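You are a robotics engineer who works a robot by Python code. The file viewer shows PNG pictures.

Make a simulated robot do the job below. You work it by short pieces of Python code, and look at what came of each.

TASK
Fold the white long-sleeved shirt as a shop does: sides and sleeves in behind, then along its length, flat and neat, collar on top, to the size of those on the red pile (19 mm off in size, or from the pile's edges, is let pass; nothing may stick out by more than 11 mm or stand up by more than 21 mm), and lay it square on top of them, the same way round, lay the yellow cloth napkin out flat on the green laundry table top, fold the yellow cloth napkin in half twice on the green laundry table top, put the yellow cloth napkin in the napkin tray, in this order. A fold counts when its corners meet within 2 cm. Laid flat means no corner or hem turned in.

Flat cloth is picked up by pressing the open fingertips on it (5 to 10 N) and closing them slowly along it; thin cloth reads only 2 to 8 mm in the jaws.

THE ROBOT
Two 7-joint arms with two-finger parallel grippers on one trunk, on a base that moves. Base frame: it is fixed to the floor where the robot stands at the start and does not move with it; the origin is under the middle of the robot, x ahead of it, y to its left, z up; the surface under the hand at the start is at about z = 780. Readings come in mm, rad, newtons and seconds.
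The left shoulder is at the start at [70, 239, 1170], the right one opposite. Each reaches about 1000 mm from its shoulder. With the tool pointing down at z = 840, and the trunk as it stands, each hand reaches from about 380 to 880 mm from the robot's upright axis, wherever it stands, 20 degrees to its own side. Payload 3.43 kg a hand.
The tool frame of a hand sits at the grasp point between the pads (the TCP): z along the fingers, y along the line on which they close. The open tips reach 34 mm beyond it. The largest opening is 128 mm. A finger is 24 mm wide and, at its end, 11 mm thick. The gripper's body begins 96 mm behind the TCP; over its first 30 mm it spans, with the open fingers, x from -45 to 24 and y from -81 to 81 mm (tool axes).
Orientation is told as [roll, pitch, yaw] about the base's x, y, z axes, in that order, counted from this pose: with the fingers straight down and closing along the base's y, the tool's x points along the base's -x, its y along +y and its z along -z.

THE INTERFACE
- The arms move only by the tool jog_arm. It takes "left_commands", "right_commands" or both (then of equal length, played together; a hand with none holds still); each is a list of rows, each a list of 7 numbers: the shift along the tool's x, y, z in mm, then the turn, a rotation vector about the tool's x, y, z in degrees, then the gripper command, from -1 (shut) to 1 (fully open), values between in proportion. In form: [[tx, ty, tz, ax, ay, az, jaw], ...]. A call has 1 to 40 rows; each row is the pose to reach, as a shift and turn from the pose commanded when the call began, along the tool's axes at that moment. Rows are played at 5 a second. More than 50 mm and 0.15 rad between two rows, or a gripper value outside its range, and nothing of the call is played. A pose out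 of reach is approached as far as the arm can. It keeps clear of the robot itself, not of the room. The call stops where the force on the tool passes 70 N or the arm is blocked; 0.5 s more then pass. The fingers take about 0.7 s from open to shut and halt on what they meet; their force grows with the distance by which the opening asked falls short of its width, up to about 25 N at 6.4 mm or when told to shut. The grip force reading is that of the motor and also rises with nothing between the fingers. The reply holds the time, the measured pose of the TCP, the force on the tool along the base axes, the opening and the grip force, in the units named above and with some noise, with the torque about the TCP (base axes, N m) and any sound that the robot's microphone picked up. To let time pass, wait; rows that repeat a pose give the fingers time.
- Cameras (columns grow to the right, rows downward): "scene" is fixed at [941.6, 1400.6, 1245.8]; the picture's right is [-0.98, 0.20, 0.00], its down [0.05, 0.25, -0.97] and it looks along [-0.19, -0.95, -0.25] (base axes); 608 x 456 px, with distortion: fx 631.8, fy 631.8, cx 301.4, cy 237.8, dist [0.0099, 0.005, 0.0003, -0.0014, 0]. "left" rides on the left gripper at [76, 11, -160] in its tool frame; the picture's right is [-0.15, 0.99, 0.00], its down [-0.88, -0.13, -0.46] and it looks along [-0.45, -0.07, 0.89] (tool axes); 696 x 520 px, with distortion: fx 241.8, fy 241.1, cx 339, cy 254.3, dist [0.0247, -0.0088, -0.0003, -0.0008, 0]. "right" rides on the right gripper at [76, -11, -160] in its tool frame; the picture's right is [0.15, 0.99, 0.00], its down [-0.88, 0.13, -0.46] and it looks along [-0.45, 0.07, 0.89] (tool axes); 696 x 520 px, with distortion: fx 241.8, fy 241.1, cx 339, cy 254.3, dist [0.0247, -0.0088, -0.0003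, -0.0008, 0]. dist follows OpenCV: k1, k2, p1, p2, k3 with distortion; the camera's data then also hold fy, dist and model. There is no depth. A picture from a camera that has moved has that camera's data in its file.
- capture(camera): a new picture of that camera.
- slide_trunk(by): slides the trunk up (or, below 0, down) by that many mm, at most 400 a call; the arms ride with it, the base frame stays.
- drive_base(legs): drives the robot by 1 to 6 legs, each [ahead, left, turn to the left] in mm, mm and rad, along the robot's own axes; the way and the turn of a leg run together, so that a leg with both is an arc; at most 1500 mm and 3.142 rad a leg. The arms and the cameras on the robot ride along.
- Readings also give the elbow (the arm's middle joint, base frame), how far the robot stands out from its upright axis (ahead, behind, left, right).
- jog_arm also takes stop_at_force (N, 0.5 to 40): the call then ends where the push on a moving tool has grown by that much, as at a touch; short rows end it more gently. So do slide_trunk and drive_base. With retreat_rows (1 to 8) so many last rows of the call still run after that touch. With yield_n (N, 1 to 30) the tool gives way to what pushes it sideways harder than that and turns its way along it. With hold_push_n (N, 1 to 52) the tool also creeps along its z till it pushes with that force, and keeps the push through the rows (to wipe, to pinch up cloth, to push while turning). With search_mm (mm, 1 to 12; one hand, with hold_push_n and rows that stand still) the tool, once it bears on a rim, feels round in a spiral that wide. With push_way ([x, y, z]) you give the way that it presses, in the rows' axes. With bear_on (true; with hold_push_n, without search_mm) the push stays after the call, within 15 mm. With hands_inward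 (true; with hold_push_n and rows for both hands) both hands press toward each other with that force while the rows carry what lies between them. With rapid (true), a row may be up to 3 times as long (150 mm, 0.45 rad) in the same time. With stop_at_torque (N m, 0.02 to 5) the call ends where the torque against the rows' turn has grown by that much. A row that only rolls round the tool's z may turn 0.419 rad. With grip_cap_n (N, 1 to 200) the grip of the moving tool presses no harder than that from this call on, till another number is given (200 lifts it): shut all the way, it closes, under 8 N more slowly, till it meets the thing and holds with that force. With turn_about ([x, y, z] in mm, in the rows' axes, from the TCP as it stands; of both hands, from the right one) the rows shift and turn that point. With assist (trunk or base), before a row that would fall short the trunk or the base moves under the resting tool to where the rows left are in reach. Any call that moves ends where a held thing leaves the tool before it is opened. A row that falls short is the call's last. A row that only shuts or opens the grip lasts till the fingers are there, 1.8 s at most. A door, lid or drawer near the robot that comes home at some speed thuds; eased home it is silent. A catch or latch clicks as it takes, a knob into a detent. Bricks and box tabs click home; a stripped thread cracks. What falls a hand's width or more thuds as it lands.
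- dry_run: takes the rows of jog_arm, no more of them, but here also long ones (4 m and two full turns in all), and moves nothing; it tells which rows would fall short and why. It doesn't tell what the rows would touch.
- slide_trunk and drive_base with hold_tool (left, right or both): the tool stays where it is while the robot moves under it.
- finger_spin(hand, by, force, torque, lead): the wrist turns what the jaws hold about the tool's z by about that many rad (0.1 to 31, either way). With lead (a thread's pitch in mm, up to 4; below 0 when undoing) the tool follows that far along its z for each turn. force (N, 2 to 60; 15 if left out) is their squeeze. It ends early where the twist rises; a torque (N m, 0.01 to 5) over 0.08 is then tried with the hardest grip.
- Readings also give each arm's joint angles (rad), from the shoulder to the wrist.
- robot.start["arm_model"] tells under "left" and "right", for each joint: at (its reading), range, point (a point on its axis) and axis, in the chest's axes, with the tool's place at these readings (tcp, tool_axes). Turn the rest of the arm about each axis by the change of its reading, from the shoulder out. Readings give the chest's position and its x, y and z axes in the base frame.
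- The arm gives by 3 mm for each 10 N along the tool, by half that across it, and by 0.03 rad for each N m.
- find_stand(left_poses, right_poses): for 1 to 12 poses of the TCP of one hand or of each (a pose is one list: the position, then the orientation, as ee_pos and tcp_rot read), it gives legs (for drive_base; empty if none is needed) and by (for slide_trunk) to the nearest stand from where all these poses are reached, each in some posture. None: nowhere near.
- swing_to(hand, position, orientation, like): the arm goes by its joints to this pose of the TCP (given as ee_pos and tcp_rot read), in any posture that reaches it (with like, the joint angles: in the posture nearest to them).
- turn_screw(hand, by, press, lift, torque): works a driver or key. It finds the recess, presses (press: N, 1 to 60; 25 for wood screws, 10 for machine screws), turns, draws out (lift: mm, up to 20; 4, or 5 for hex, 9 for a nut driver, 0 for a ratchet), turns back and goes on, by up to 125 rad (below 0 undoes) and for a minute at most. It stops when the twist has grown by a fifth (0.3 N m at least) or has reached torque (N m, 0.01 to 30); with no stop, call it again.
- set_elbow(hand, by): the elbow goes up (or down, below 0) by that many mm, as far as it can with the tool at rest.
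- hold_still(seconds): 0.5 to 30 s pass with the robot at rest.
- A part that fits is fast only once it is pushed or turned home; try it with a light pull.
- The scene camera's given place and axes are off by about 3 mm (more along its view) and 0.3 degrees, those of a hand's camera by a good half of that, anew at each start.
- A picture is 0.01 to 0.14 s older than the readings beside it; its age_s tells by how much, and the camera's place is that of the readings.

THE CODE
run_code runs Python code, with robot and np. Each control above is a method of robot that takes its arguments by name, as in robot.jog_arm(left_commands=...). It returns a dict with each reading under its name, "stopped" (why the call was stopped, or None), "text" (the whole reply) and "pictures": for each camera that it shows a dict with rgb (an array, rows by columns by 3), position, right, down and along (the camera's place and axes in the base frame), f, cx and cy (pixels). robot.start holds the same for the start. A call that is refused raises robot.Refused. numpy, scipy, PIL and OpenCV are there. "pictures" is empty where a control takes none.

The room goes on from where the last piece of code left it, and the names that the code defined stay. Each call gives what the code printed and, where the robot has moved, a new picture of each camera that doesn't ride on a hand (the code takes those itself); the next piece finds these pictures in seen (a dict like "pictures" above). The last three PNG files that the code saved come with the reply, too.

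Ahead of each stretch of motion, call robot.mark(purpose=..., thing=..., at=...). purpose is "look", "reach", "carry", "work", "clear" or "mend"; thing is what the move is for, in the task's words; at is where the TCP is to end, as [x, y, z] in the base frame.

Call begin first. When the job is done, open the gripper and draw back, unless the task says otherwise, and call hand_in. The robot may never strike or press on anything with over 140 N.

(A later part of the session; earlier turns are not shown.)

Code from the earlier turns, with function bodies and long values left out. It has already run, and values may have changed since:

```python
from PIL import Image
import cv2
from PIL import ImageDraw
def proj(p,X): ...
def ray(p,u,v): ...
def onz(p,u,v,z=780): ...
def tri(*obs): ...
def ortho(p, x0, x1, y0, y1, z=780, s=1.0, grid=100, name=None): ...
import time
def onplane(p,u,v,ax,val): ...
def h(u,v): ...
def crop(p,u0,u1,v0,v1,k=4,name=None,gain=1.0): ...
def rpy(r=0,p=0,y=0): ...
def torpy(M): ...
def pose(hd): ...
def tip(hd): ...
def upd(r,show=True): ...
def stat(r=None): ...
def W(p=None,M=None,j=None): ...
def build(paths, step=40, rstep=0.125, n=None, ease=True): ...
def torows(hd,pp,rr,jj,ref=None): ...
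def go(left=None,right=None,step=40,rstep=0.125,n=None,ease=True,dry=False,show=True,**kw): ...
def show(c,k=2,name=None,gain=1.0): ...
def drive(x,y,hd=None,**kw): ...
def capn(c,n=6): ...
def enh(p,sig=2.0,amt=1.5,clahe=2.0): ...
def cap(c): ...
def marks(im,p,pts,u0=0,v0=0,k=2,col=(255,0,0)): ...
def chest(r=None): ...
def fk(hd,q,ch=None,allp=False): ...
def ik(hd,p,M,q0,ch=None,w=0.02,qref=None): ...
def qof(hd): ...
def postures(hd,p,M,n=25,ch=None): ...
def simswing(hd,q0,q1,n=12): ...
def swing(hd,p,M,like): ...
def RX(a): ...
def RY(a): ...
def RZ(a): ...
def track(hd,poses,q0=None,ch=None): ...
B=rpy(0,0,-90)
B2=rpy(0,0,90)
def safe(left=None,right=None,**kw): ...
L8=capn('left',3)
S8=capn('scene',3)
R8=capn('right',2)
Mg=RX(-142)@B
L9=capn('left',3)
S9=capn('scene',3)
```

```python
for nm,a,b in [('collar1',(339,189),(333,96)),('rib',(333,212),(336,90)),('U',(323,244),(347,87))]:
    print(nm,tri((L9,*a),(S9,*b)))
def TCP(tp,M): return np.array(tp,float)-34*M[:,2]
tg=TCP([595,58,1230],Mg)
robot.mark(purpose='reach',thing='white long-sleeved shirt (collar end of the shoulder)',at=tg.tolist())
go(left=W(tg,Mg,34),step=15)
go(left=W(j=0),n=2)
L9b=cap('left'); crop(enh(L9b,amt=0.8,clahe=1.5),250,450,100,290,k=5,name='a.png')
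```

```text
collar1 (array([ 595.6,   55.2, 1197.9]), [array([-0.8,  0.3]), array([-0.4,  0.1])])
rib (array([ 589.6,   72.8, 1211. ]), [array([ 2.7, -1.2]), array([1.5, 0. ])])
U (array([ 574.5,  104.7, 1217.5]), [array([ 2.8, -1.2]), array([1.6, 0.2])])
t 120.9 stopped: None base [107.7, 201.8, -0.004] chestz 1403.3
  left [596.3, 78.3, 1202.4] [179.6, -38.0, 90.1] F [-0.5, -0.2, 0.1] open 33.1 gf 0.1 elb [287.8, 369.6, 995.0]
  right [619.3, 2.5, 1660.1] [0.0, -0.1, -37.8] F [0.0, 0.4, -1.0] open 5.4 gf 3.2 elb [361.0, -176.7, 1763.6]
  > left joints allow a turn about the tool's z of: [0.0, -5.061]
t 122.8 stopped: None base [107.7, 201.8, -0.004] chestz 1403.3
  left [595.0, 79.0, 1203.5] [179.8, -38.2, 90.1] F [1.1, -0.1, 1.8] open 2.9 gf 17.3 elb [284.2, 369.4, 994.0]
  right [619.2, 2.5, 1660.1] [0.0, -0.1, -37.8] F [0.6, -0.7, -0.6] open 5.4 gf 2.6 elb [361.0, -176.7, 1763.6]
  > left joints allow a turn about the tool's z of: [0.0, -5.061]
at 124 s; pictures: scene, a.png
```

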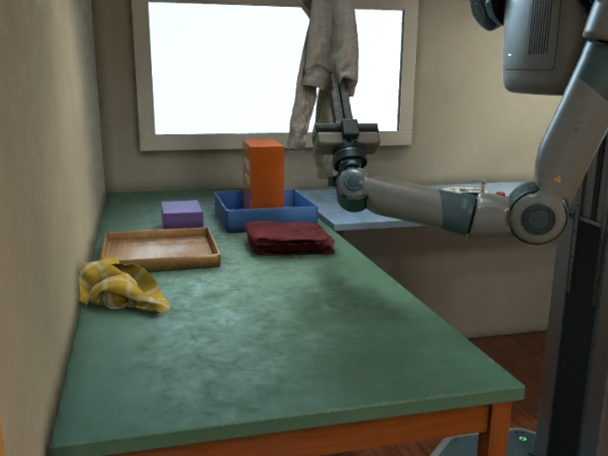

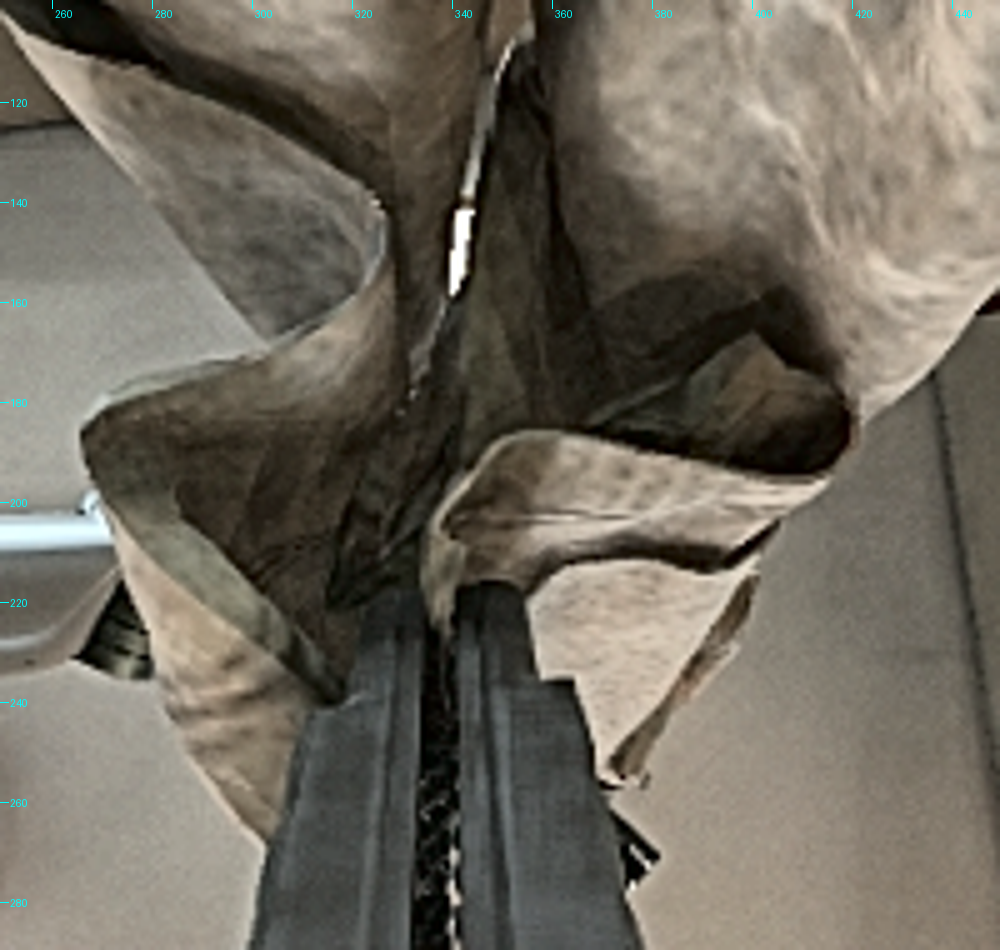

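```python
robot.mark(purpose='work',thing='white long-sleeved shirt (turn it right way up)',at=[610,230,1364])
lp=[W(TCP([600,130,1250],RX(-100)@B),RX(-100)@B),W(TCP([605,190,1300],RX(-50)@B),RX(-50)@B),W(TCP([610,230,1330],B),B)]
rp=[W([615,-90,1570],rpy(0,0,-38)),W([610,-150,1420],RX(15)@rpy(0,0,-38)),W([610,-130,1230],RX(30)@rpy(0,0,-38))]
safe(left=lp,right=rp,step=30,rstep=0.11)
crop(cap('scene'),150,550,0,330,k=3,name='a.png',gain=1.3)
```

```text
dry 24 every row is in reach
t 129.7 stopped: None base [107.7, 201.9, -0.004] chestz 1402.4
  left [610.6, 231.7, 1363.1] [-0.1, -0.1, -90.0] F [0.5, -0.1, -1.1] open 2.9 gf 17.3 elb [569.8, 561.3, 1528.3]
  right [608.9, -128.5, 1231.9] [24.8, 18.2, -34.1] F [0.1, 0.2, -0.1] open 4.8 gf 2.7 elb [326.8, -434.1, 1472.4]
  > left joints allow a turn about the tool's z of: [2.967, -3.84]
  > right joints allow a turn about the tool's z of: [5.061, -1.047]
at 130 s; pictures: scene, a.png
```

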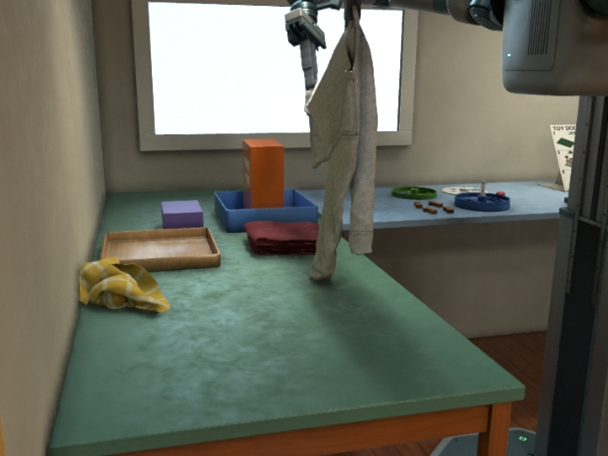

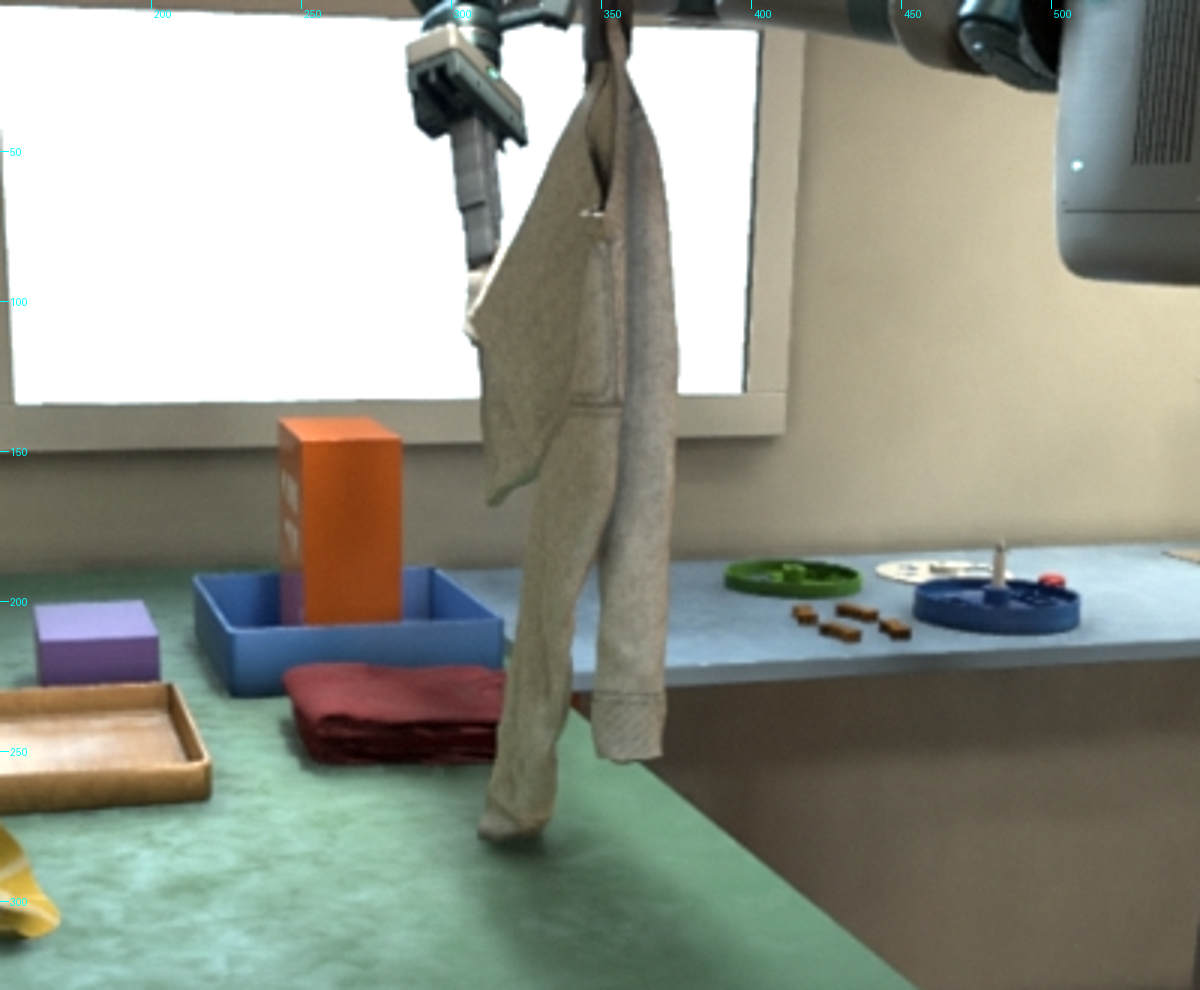

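```python
robot.mark(purpose='clear',thing='white long-sleeved shirt (hem)',at=[610,-130,1232])
go(right=W(j=60),n=2)
Mr=RX(70)@B2
tp=TCP([600,0,1300],Mr)
print(qof('right'))
for q in postures('right',tp,Mr):
    if q[1]<1.5: print(np.round(q,2)); simswing('right',qof('right'),q,8)
```

```text
t 131.6 stopped: None base [107.7, 201.8, -0.004] chestz 1402.4
  left [610.3, 231.9, 1362.9] [-0.1, -0.1, -90.0] F [0.0, 0.9, -0.7] open 2.9 gf 18.0 elb [569.8, 561.3, 1528.3]
  right [609.0, -128.5, 1231.9] [24.8, 18.4, -34.3] F [-0.7, 0.0, 0.3] open 60.3 gf 0.2 elb [326.8, -434.1, 1472.4]
  > right joints allow a turn about the tool's z of: [5.061, -1.047]
[ 2.11   1.243 -2.138  1.997 -0.998  1.136 -1.904]
[2.31 0.05 2.55 2.01 1.17 1.74 0.18] margin 0.02 elbow [ 512.  -81. 1669.]
[-0.69  2.1   0.35  2.01  0.21  0.85  1.17] margin 0.46 elbow [ 345. -405. 1555.]
[ 1.31  1.3  -1.29  2.01 -0.53  0.95  1.92] margin 0.51 elbow [ 321. -444. 1373.]
[ 0.6   0.96 -0.23  2.    2.18 -1.33 -0.79] margin 0.51 elbow [ 346. -386. 1212.]
[2.31 0.05 2.55 2.01 1.17 1.74 0.18]
0.0 tip [ 605. -110. 1204.] cam [ 545. -168. 1395.] elb [ 327. -437. 1470.] z [ 0.    0.51 -0.86]
0.14 tip [ 561.   46. 1499.] cam [ 483.  -72. 1651.] elb [ 372. -401. 1530.] z [ 0.05  0.74 -0.67]
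0.29 tip [ 320.   88. 1681.] cam [ 281.  -76. 1803.] elb [ 400. -362. 1580.] z [-0.18  0.82 -0.54]
0.43 tip [  79.  -37. 1676.] cam [  92. -202. 1802.] elb [ 420. -324. 1616.] z [-0.41  0.67 -0.61]
0.57 tip [  25. -238. 1531.] cam [  49. -382. 1680.] elb [ 442. -283. 1639.] z [-0.39  0.46 -0.8 ]
0.71 tip [ 194. -349. 1363.] cam [ 186. -496. 1510.] elb [ 469. -232. 1653.] z [-0.13  0.43 -0.89]
0.86 tip [ 448. -257. 1274.] cam [ 419. -442. 1367.] elb [ 496. -165. 1662.] z [ 0.08  0.67 -0.74]
1.0 tip [ 600.   -0. 1300.] cam [ 600. -208. 1295.] elb [ 512.  -81. 1669.] z [ 0.    0.94 -0.34]
[ 1.31  1.3  -1.29  2.01 -0.53  0.95  1.92]
0.0 tip [ 605. -110. 1204.] cam [ 545. -168. 1395.] elb [ 327. -437. 1470.] z [ 0.    0.51 -0.86]
0.14 tip [ 603.  -83. 1212.] cam [ 580. -141. 1411.] elb [ 331. -437. 1456.] z [-0.02  0.59 -0.81]
0.29 tip [ 601.  -60. 1222.] cam [ 623. -135. 1415.] elb [ 334. -438. 1441.] z [-0.03  0.67 -0.74]
0.43 tip [ 599.  -40. 1235.] cam [ 660. -147. 1403.] elb [ 335. -439. 1426.] z [-0.03  0.74 -0.67]
0.57 tip [ 598.  -24. 1250.] cam [ 679. -170. 1374.] elb [ 333. -440. 1412.] z [-0.03  0.81 -0.59]
0.71 tip [ 598.  -12. 1265.] cam [ 673. -192. 1338.] elb [ 331. -441. 1398.] z [-0.03  0.86 -0.51]
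0.86 tip [ 598.   -4. 1282.] cam [ 644. -206. 1308.] elb [ 327. -442. 1385.] z [-0.02  0.9  -0.43]
1.0 tip [ 600.   -0. 1300.] cam [ 600. -208. 1295.] elb [ 321. -444. 1373.] z [-0.    0.94 -0.34]
[ 0.6   0.96 -0.23  2.    2.18 -1.33 -0.79]
0.0 tip [ 605. -110. 1204.] cam [ 545. -168. 1395.] elb [ 327. -437. 1470.] z [ 0.    0.51 -0.86]
0.14 tip [ 645.   22. 1319.] cam [ 583. -117. 1461.] elb [ 354. -428. 1451.] z [ 0.1   0.89 -0.45]
0.29 tip [ 708.   64. 1438.] cam [ 636. -115. 1516.] elb [ 376. -420. 1422.] z [ 0.3   0.95 -0.02]
0.43 tip [ 785.   36. 1491.] cam [ 695. -149. 1522.] elb [ 391. -412. 1387.] z [0.57 0.8  0.19]
0.57 tip [ 837.   -5. 1455.] cam [ 733. -185. 1469.] elb [ 397. -405. 1345.] z [0.77 0.64 0.07]
0.71 tip [ 825.  -16. 1368.] cam [ 727. -199. 1389.] elb [ 392. -398. 1301.] z [ 0.73  0.65 -0.22]
0.86 tip [7.360e+02 1.000e+00 1.303e+03] cam [ 676. -198. 1324.] elb [ 375. -392. 1255.] z [ 0.44  0.8  -0.4 ]
1.0 tip [ 600.    0. 1300.] cam [ 600. -208. 1295.] elb [ 346. -386. 1212.] z [ 0.    0.94 -0.34]
at 132 s; pictures: scene
```

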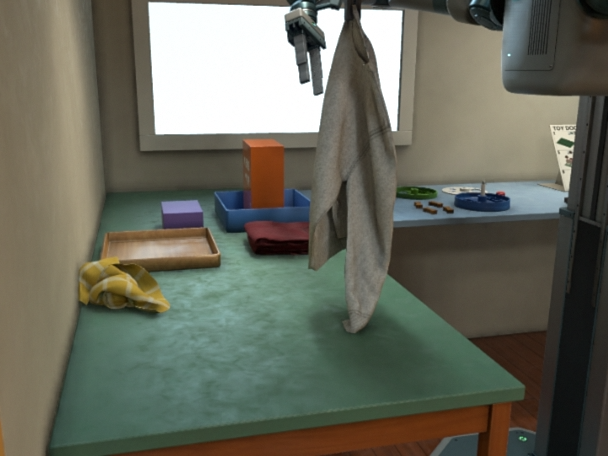

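```python
robot.mark(purpose='reach',thing='white long-sleeved shirt (right shoulder)',at=tp.tolist())
try:
    swing('right',tp,Mr,[0.6,0.96,-0.23,2.,2.18,-1.33,-0.79])
except robot.Refused as e: print('refused',e)
print(qof('right'))
```

```text
t 138.2 stopped: None base [107.7, 201.8, -0.004] chestz 1402.2
  left [610.4, 231.5, 1363.0] [-0.1, -0.1, -90.0] F [0.6, -0.7, -1.5] open 2.9 gf 17.3 elb [569.8, 561.3, 1528.3]
  right [599.2, -32.0, 1312.2] [-0.3, -69.8, 90.5] F [-0.1, 0.0, -0.3] open 60.3 gf 0.1 elb [318.0, -432.7, 1326.0]
[ 0.927  1.236 -0.798  2.018  2.454 -1.042 -1.066]
at 138 s; pictures: scene
```

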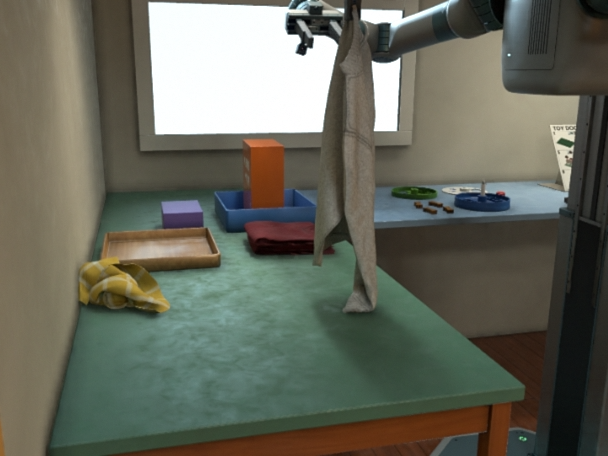

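```python
Ra=capn('right',3); La=capn('left',3); Sa=capn('scene',3)
crop(enh(Ra,amt=0.8,clahe=1.5),200,500,40,330,k=4,name='a.png')
crop(enh(La,amt=0.8,clahe=1.5),230,450,100,300,k=5,name='b.png')
crop(enh(Sa,amt=0.8,clahe=1.5),260,450,0,345,k=3,name='c.png')
```

```text
at 139 s; pictures: a.png, b.png, c.png
```

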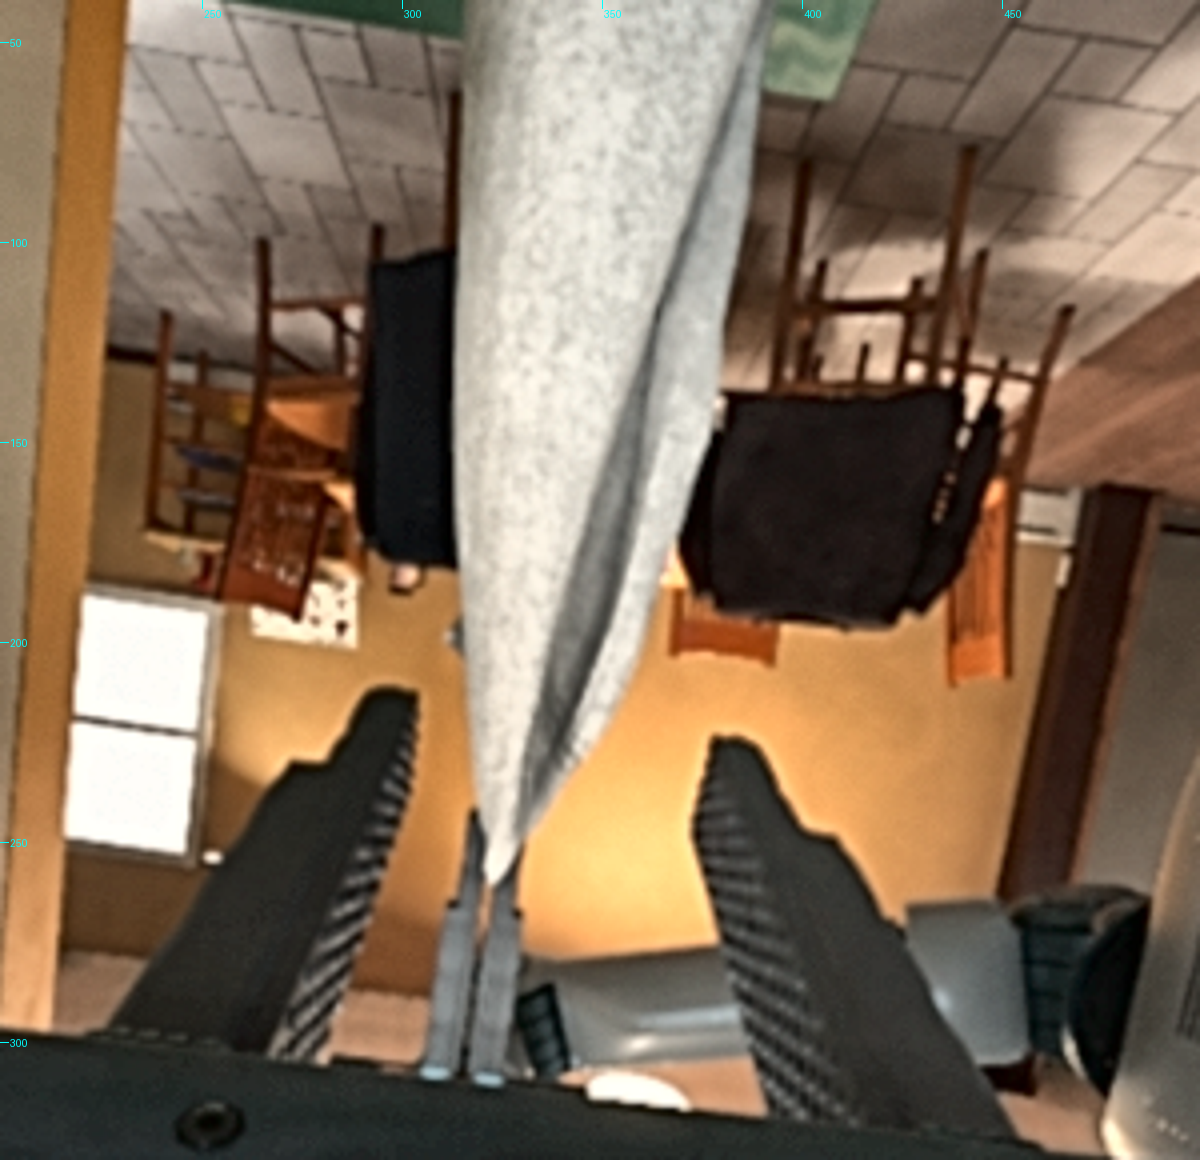

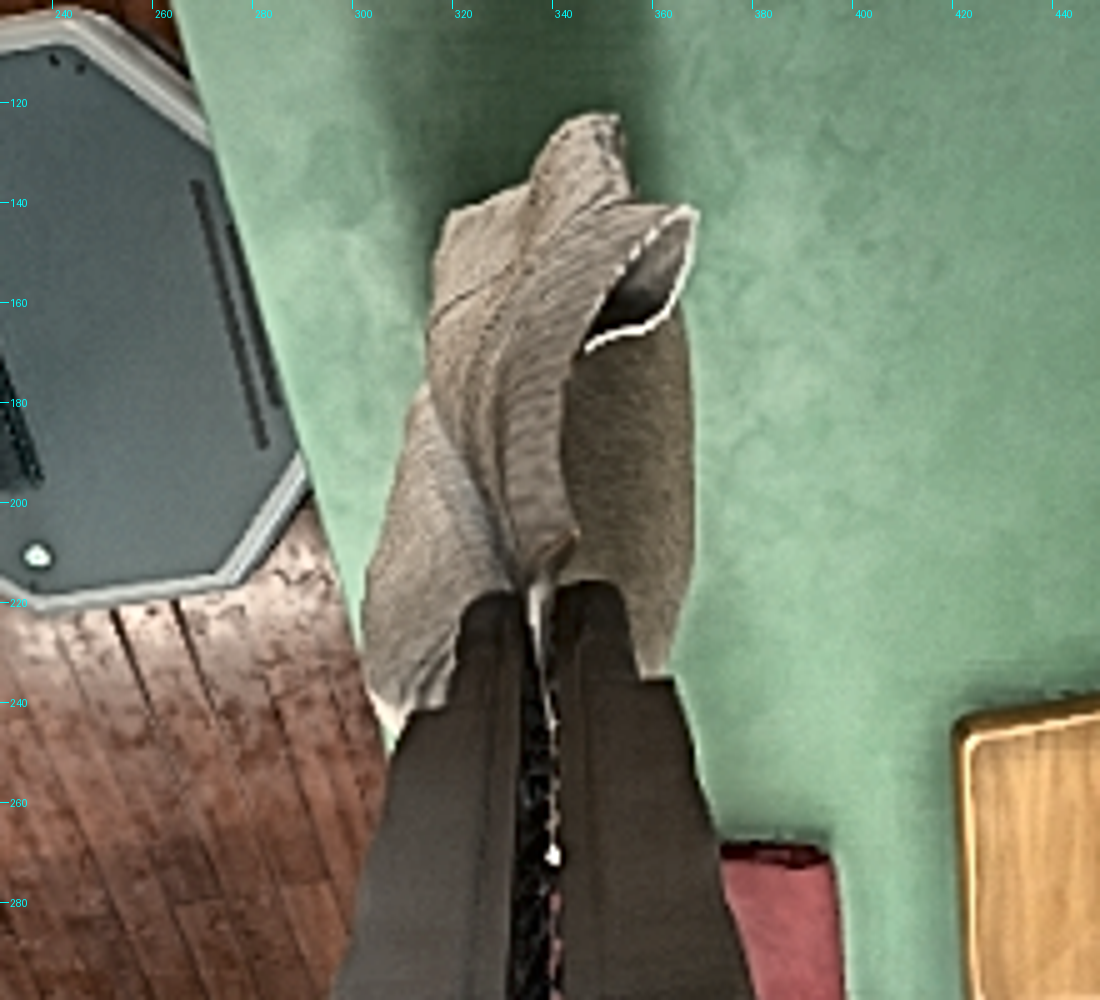

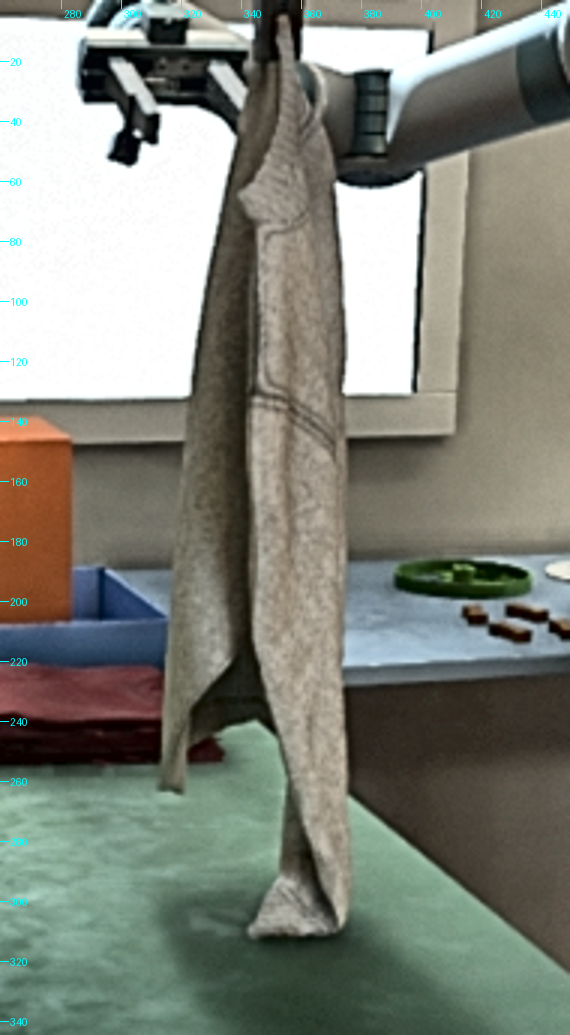

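```python
Ra=capn('right',6); Sa=capn('scene',4)
def gray(p,u0,u1,v0,v1,k,name,sig=0.7,lo=2,hi=99.5):
    g=p['rgb'][v0:v1,u0:u1].astype(np.float32).mean(2)
    g=cv2.resize(g,None,fx=k,fy=k,interpolation=cv2.INTER_CUBIC)
    g=cv2.GaussianBlur(g,(0,0),sig*k); g=g+1.5*(g-cv2.GaussianBlur(g,(0,0),5*k))
    a,b=np.percentile(g,[lo,hi]); g=np.clip((g-a)/(b-a),0,1)*255
    im=Image.fromarray(g.astype(np.uint8)).convert('RGB'); d=ImageDraw.Draw(im)
    for u in range((u0//20+1)*20,u1,20): d.text(((u-u0+.5)*k,2),'|'+str(u),fill=(255,0,0))
    for v in range((v0//20+1)*20,v1,20): d.text((2,(v-v0+.5)*k-5),'-'+str(v),fill=(255,0,0))
    im.save(name); return im
gray(Ra,295,405,110,275,7,'a.png',sig=0.5,lo=20)
crop(enh(Sa,amt=0.6,clahe=2),325,390,0,90,k=11,name='b.png')
crop(Ra,200,500,0,330,k=3,name='c.png')
```

```text
at 139 s; pictures: a.png, b.png, c.png
```

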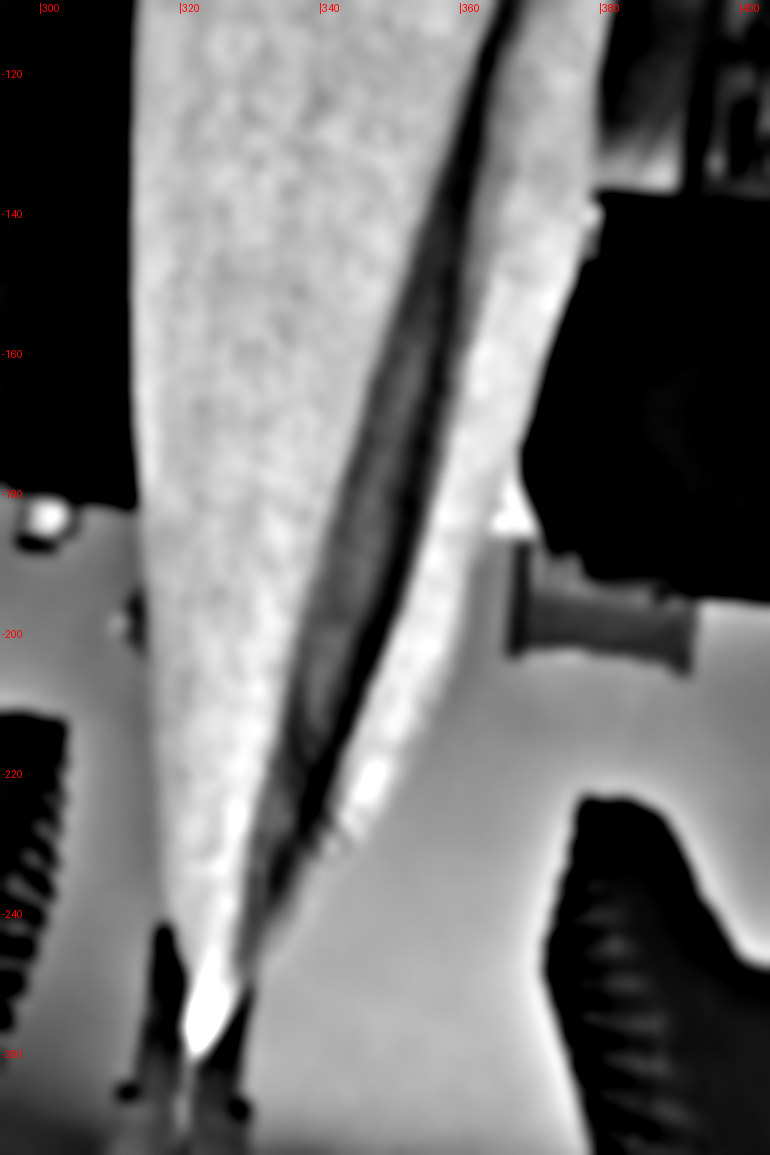

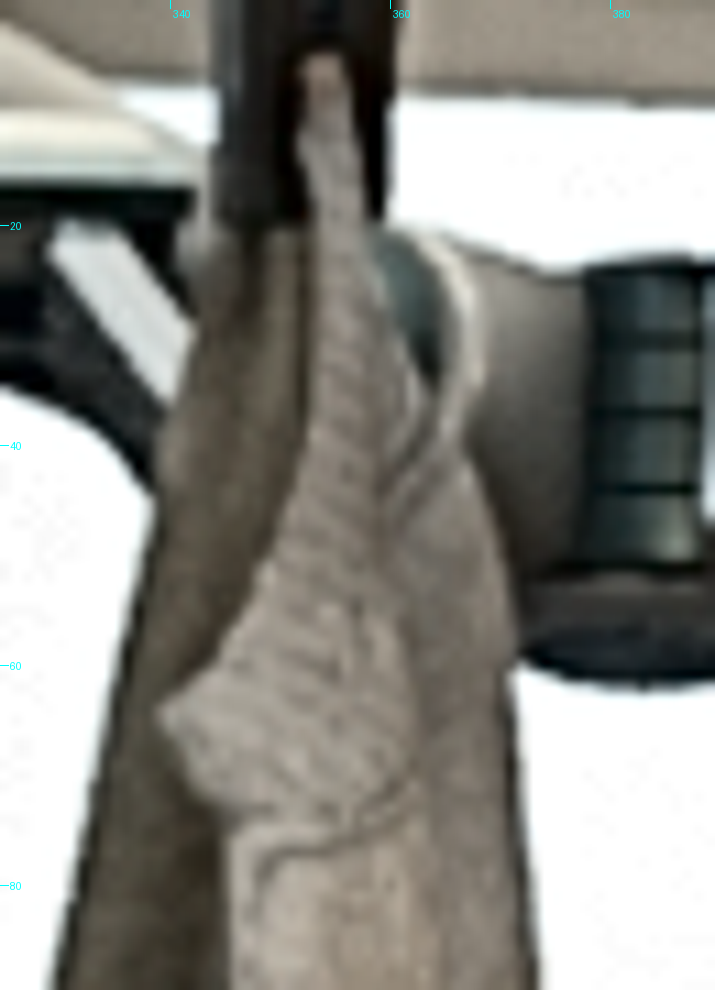

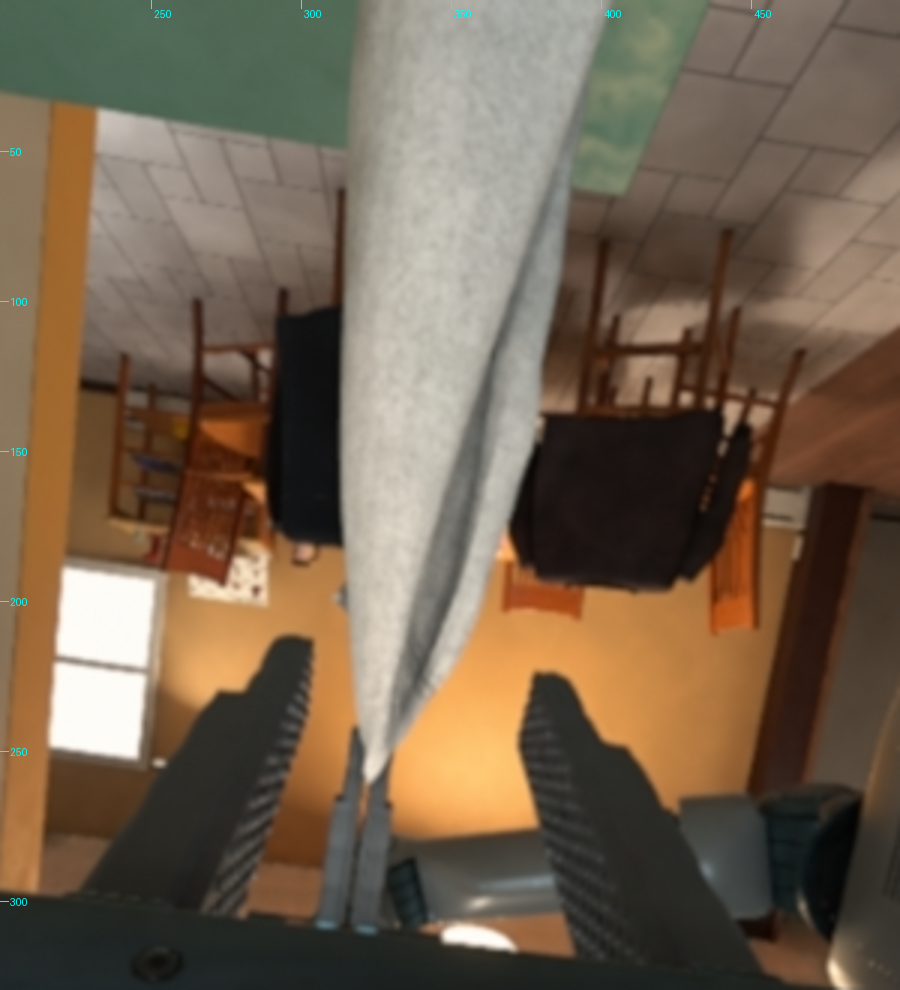

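```python
def epi(pa,u,v,pb,ds):
    d=ray(pa,u,v); return [(np.round(pa['position']+t*d),np.round(proj(pb,pa['position']+t*d),1)) for t in ds]
La=capn('left',4)
for q in [(344,229),(323,259),(357,207),(330,225)]:
    print(q)
    for X,uv in epi(Ra,*q,La,range(320,500,25)): print('  ',X,uv,np.round(proj(Sa,X)))
crop(enh(La,amt=0.6,clahe=2),280,390,150,270,k=9,name='a.png')
```

```text
(344, 229)
   [ 586.  111. 1297.] [334.  314.6] [345.  47.]
   [ 584.  136. 1297.] [329.  298.6] [349.  46.]
   [ 582.  161. 1298.] [323.6 281.3] [354.  45.]
   [ 580.  186. 1298.] [317.8 262.4] [358.  45.]
   [ 578.  210. 1298.] [311.4 241.9] [363.  44.]
   [ 576.  235. 1299.] [304.4 219.3] [368.  43.]
   [ 575.  260. 1299.] [296.6 194.4] [373.  42.]
   [ 573.  285. 1299.] [288.  166.8] [378.  42.]
(323, 259)
   [ 608.  108. 1340.] [354.1 341.8] [334.  24.]
   [ 608.  133. 1344.] [351.2 326.8] [337.  21.]
   [ 608.  158. 1347.] [347.9 309.9] [341.  19.]
   [ 607.  182. 1351.] [344.1 290.8] [345.  15.]
   [ 607.  207. 1355.] [339.8 269. ] [348.  12.]
   [ 607.  232. 1358.] [334.7 243.7] [352.   9.]
   [ 607.  257. 1362.] [328.9 214.1] [356.   5.]
   [ 607.  281. 1366.] [321.9 178.9] [360.   1.]
(357, 207)
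   [ 573.  108. 1267.] [325.5 301.5] [350.  62.]
   [ 571.  133. 1265.] [320.1 285.7] [355.  63.]
   [ 568.  158. 1262.] [314.4 268.9] [360.  64.]
   [ 565.  183. 1260.] [308.3 251.1] [365.  65.]
   [ 562.  207. 1258.] [301.9 232.2] [370.  66.]
   [ 559.  232. 1256.] [294.9 212. ] [376.  67.]
   [ 556.  257. 1254.] [287.5 190.3] [381.  68.]
   [ 553.  282. 1252.] [279.5 167.1] [387.  69.]
(330, 225)
   [ 605.  112. 1295.] [349.3 310.9] [336.  48.]
   [ 604.  137. 1295.] [346.2 294.4] [339.  47.]
   [ 604.  162. 1295.] [342.8 276.6] [343.  47.]
   [ 604.  187. 1295.] [339.2 257.3] [346.  46.]
   [ 603.  212. 1295.] [335.2 236.3] [350.  46.]
   [ 603.  237. 1295.] [330.8 213.2] [354.  45.]
   [ 602.  262. 1295.] [326.  187.7] [359.  45.]
   [ 602.  287. 1295.] [320.6 159.5] [363.  44.]
at 139 s; pictures: a.png
```

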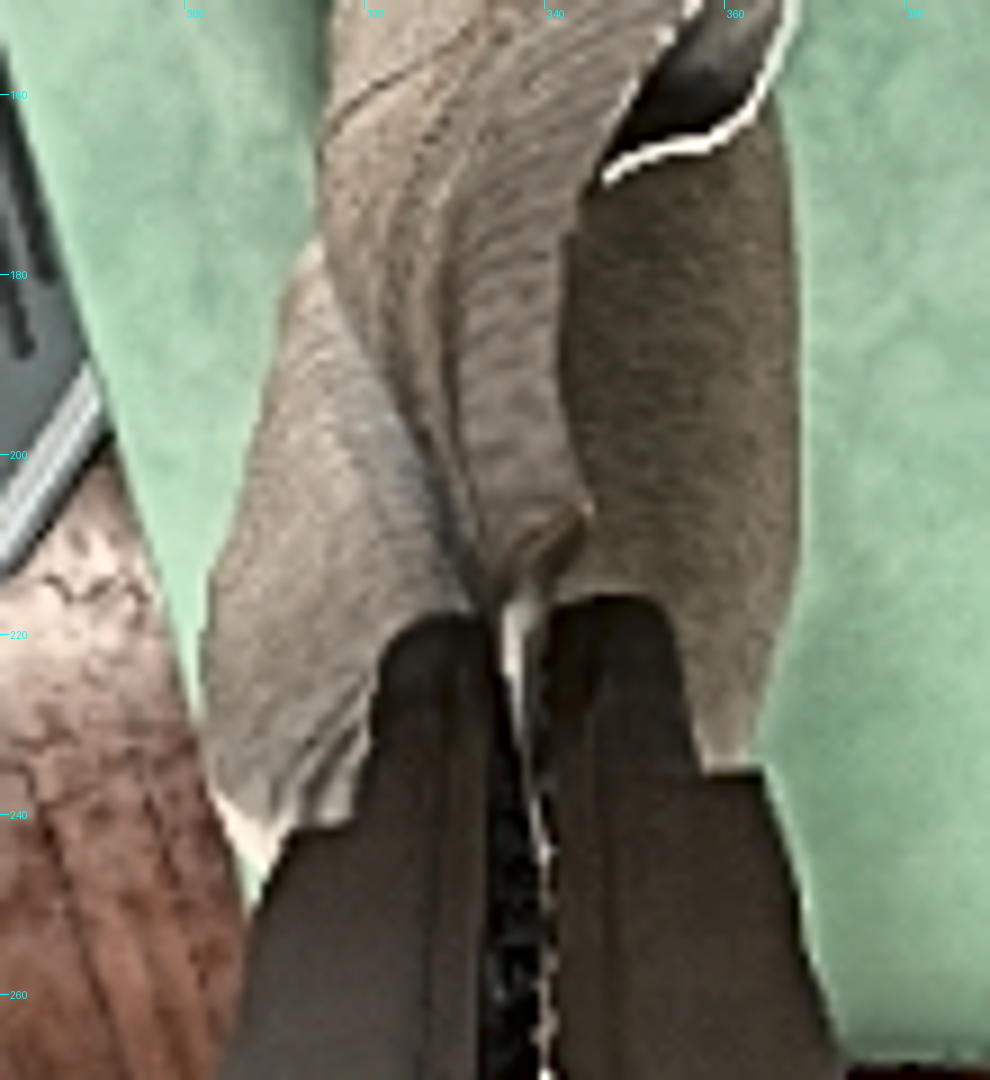

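```python
Mr2=RY(20)@Mr
G=np.array([571,230,1281.])
robot.mark(purpose='reach',thing='white long-sleeved shirt (right shoulder)',at=TCP(G,Mr2).tolist())
safe(right=W(TCP(G-75*Mr2[:,2],Mr2),Mr2,30),step=25)
Rb=capn('right',4); Lb=capn('left',2)
im=crop(enh(Rb,amt=0.6,clahe=2),260,440,110,300,k=6); marks(im,Rb,[G,G-22*Mr2[:,2],[578,210,1298]],260,110,6).save('a.png')
crop(enh(Lb,amt=0.6,clahe=2),260,400,150,300,k=6,name='b.png')
```

```text
dry 8 every row is in reach
t 141.8 stopped: None base [107.7, 201.8, -0.004] chestz 1401.7
  left [610.3, 231.6, 1363.1] [-0.1, -0.1, -90.0] F [-0.1, -0.3, -1.2] open 2.9 gf 17.3 elb [569.8, 561.3, 1528.3]
  right [583.4, 127.1, 1316.8] [47.3, -61.9, 46.4] F [-0.5, 0.2, 0.1] open 29.6 gf 0.1 elb [432.4, -366.0, 1300.0]
  > right joints allow a turn about the tool's z of: [4.014, -2.793]
at 142 s; pictures: scene, a.png, b.png
```

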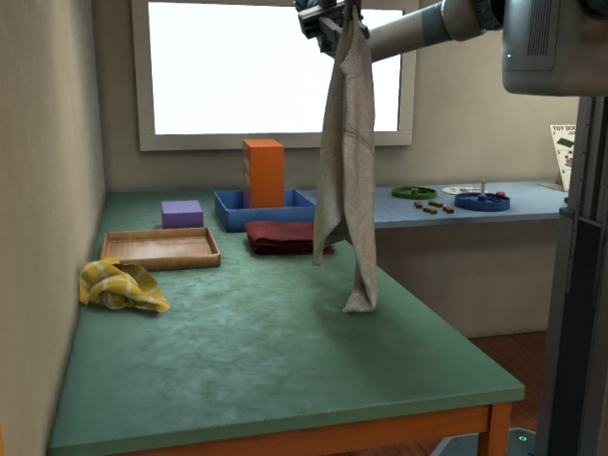

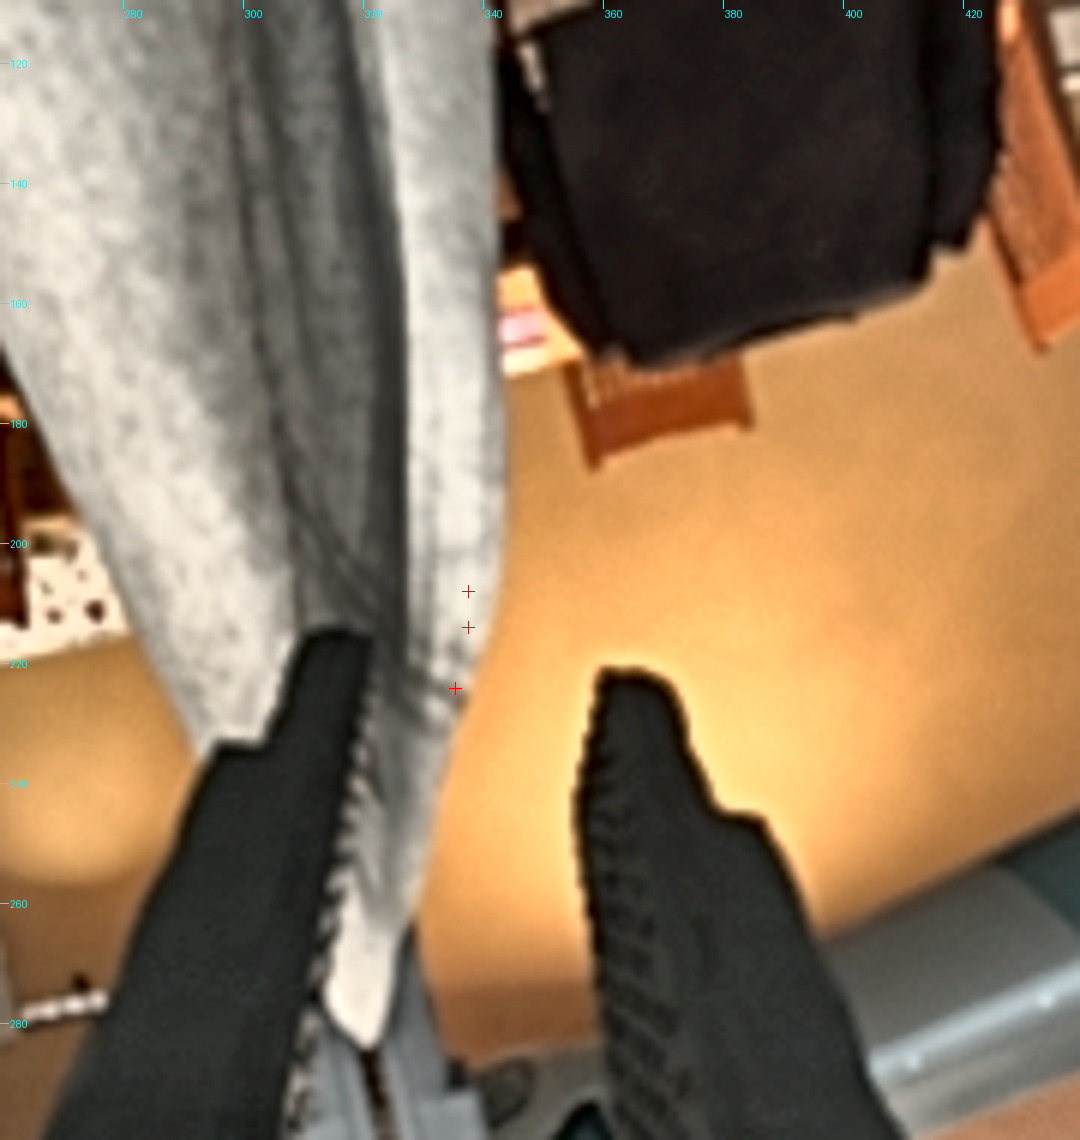

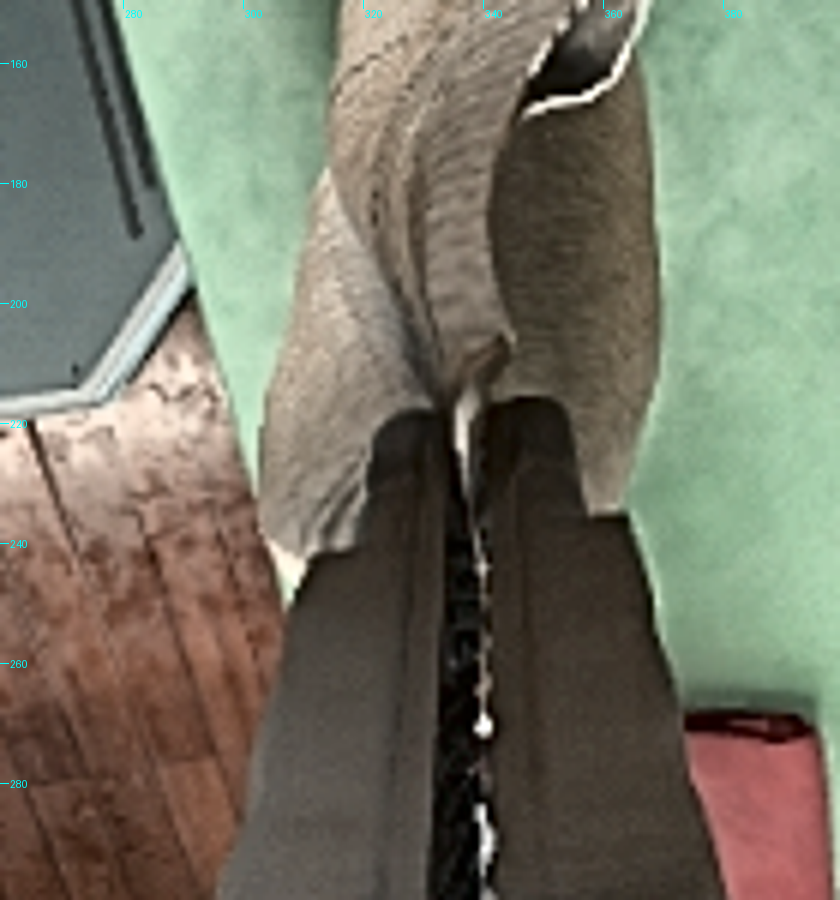

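```python
X,_=tri((Ra,343,229),(Rb,332,226),(La,311,242)); print(X,_)
G=X+24*Mr2[:,2]+6*Mr2[:,0]+[-2,0,0]; print(G)
safe(right=W(TCP(G,Mr2),Mr2,28),step=15)
go(right=W(j=0),n=2)
Rb=capn('right',2); Lb=capn('left',2)
crop(enh(Rb,amt=0.6,clahe=2),240,440,110,300,k=5,name='a.png')
crop(enh(Lb,amt=0.6,clahe=2),260,400,150,300,k=6,name='b.png')
```

```text
[ 580.   210.9 1298.9] [array([-0. ,  0.2]), array([ 1.7, -0.4]), array([ 1.9, -0.5])]
[ 573.26417049  231.40050204 1285.88841535]
dry 7 every row is in reach
t 143.9 stopped: None base [107.7, 201.8, -0.004] chestz 1405.2
  left [610.2, 232.0, 1362.9] [-0.1, -0.1, -90.0] F [-0.6, 0.9, -1.2] open 2.9 gf 17.8 elb [569.0, 561.3, 1529.3]
  right [579.7, 199.8, 1294.8] [46.5, -62.2, 47.1] F [-0.1, 0.3, 0.1] open 28.6 gf 0.1 elb [473.6, -322.9, 1287.5]
  > right joints allow a turn about the tool's z of: [4.014, -2.793]
t 145.1 stopped: None base [107.7, 201.8, -0.004] chestz 1405.2
  left [610.3, 232.0, 1363.0] [-0.1, -0.1, -90.0] F [-0.4, 0.8, -1.3] open 2.9 gf 17.5 elb [569.0, 561.3, 1529.3]
  right [579.4, 200.3, 1295.1] [47.0, -62.2, 46.7] F [-0.2, -1.1, 0.0] open 2.7 gf 25.2 elb [473.6, -322.9, 1287.5]
  > right joints allow a turn about the tool's z of: [4.014, -2.793]
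at 147 s; pictures: scene, a.png, b.png
```

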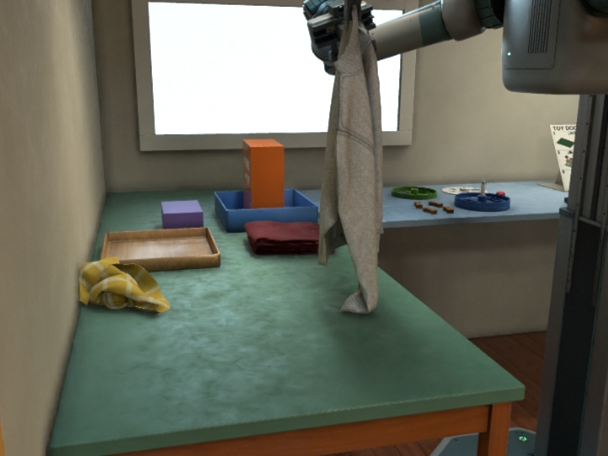

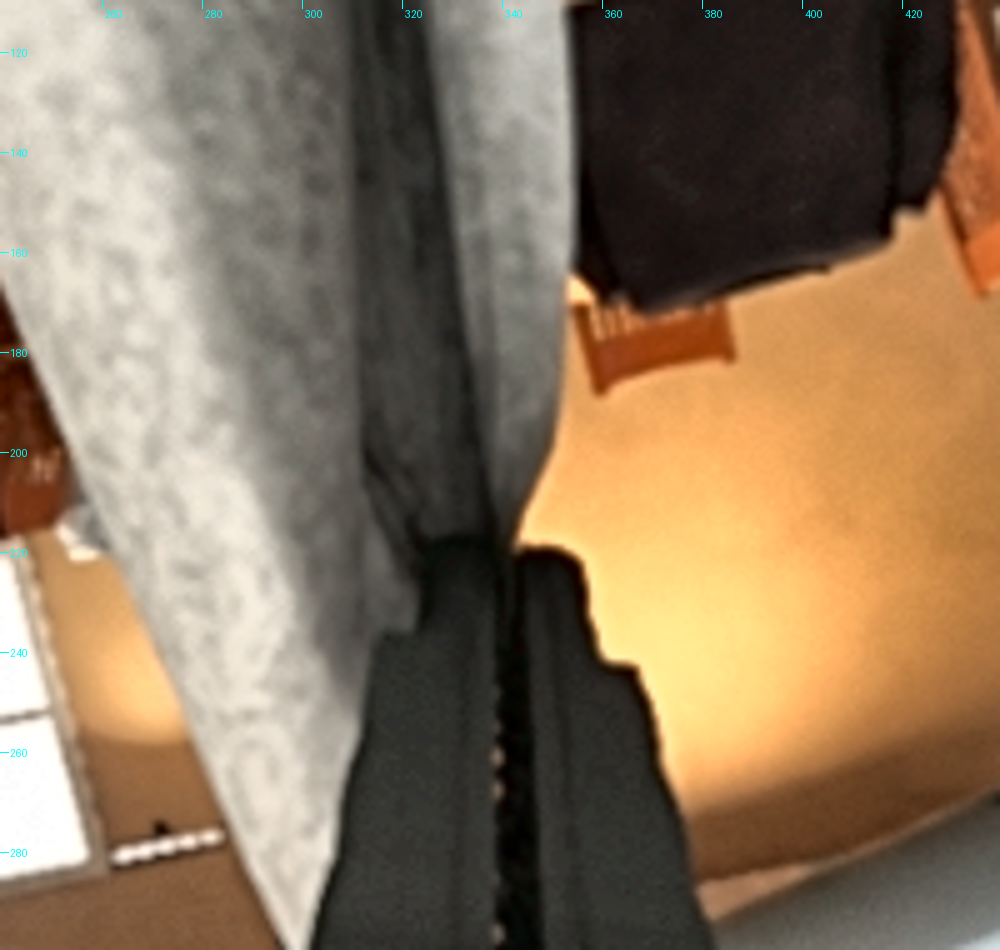

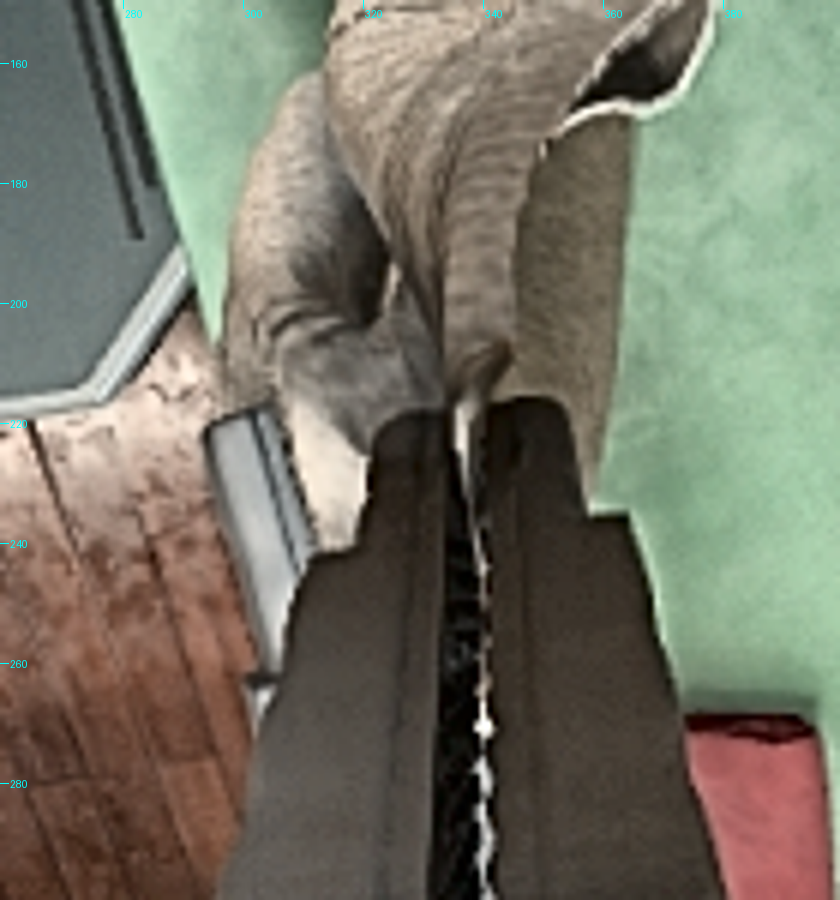

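```python
robot.mark(purpose='work',thing='white long-sleeved shirt (right shoulder)',at=TCP([600,170,1322],Mr).tolist())
Mr3=RX(60)@B2
safe(right=[W(TCP([580,195,1298],RY(10)@Mr),RY(10)@Mr),W(TCP([600,172,1320],Mr3),Mr3)],step=15)
Rb=capn('right',2); Lb=capn('left',2); Sb=capn('scene',2)
crop(enh(Rb,amt=0.6,clahe=2),240,440,110,300,k=5,name='a.png')
crop(enh(Lb,amt=0.6,clahe=2),260,400,130,300,k=6,name='b.png')
crop(enh(Sb,amt=0.8,clahe=1.5),260,450,0,345,k=3,name='c.png')
```

```text
dry 7 every row is in reach
t 149.7 stopped: None base [107.7, 201.9, -0.004] chestz 1402.1
  left [610.2, 231.6, 1363.4] [-0.1, -0.2, -90.0] F [-0.1, -1.1, 0.0] open 2.9 gf 17.8 elb [570.3, 560.3, 1530.5]
  right [599.7, 143.7, 1339.7] [-0.1, -60.0, 89.7] F [0.0, -0.3, -0.9] open 2.7 gf 24.8 elb [464.2, -351.9, 1342.6]
  > right joints allow a turn about the tool's z of: [4.189, -2.793]
at 152 s; pictures: scene, a.png, b.png, c.png
```

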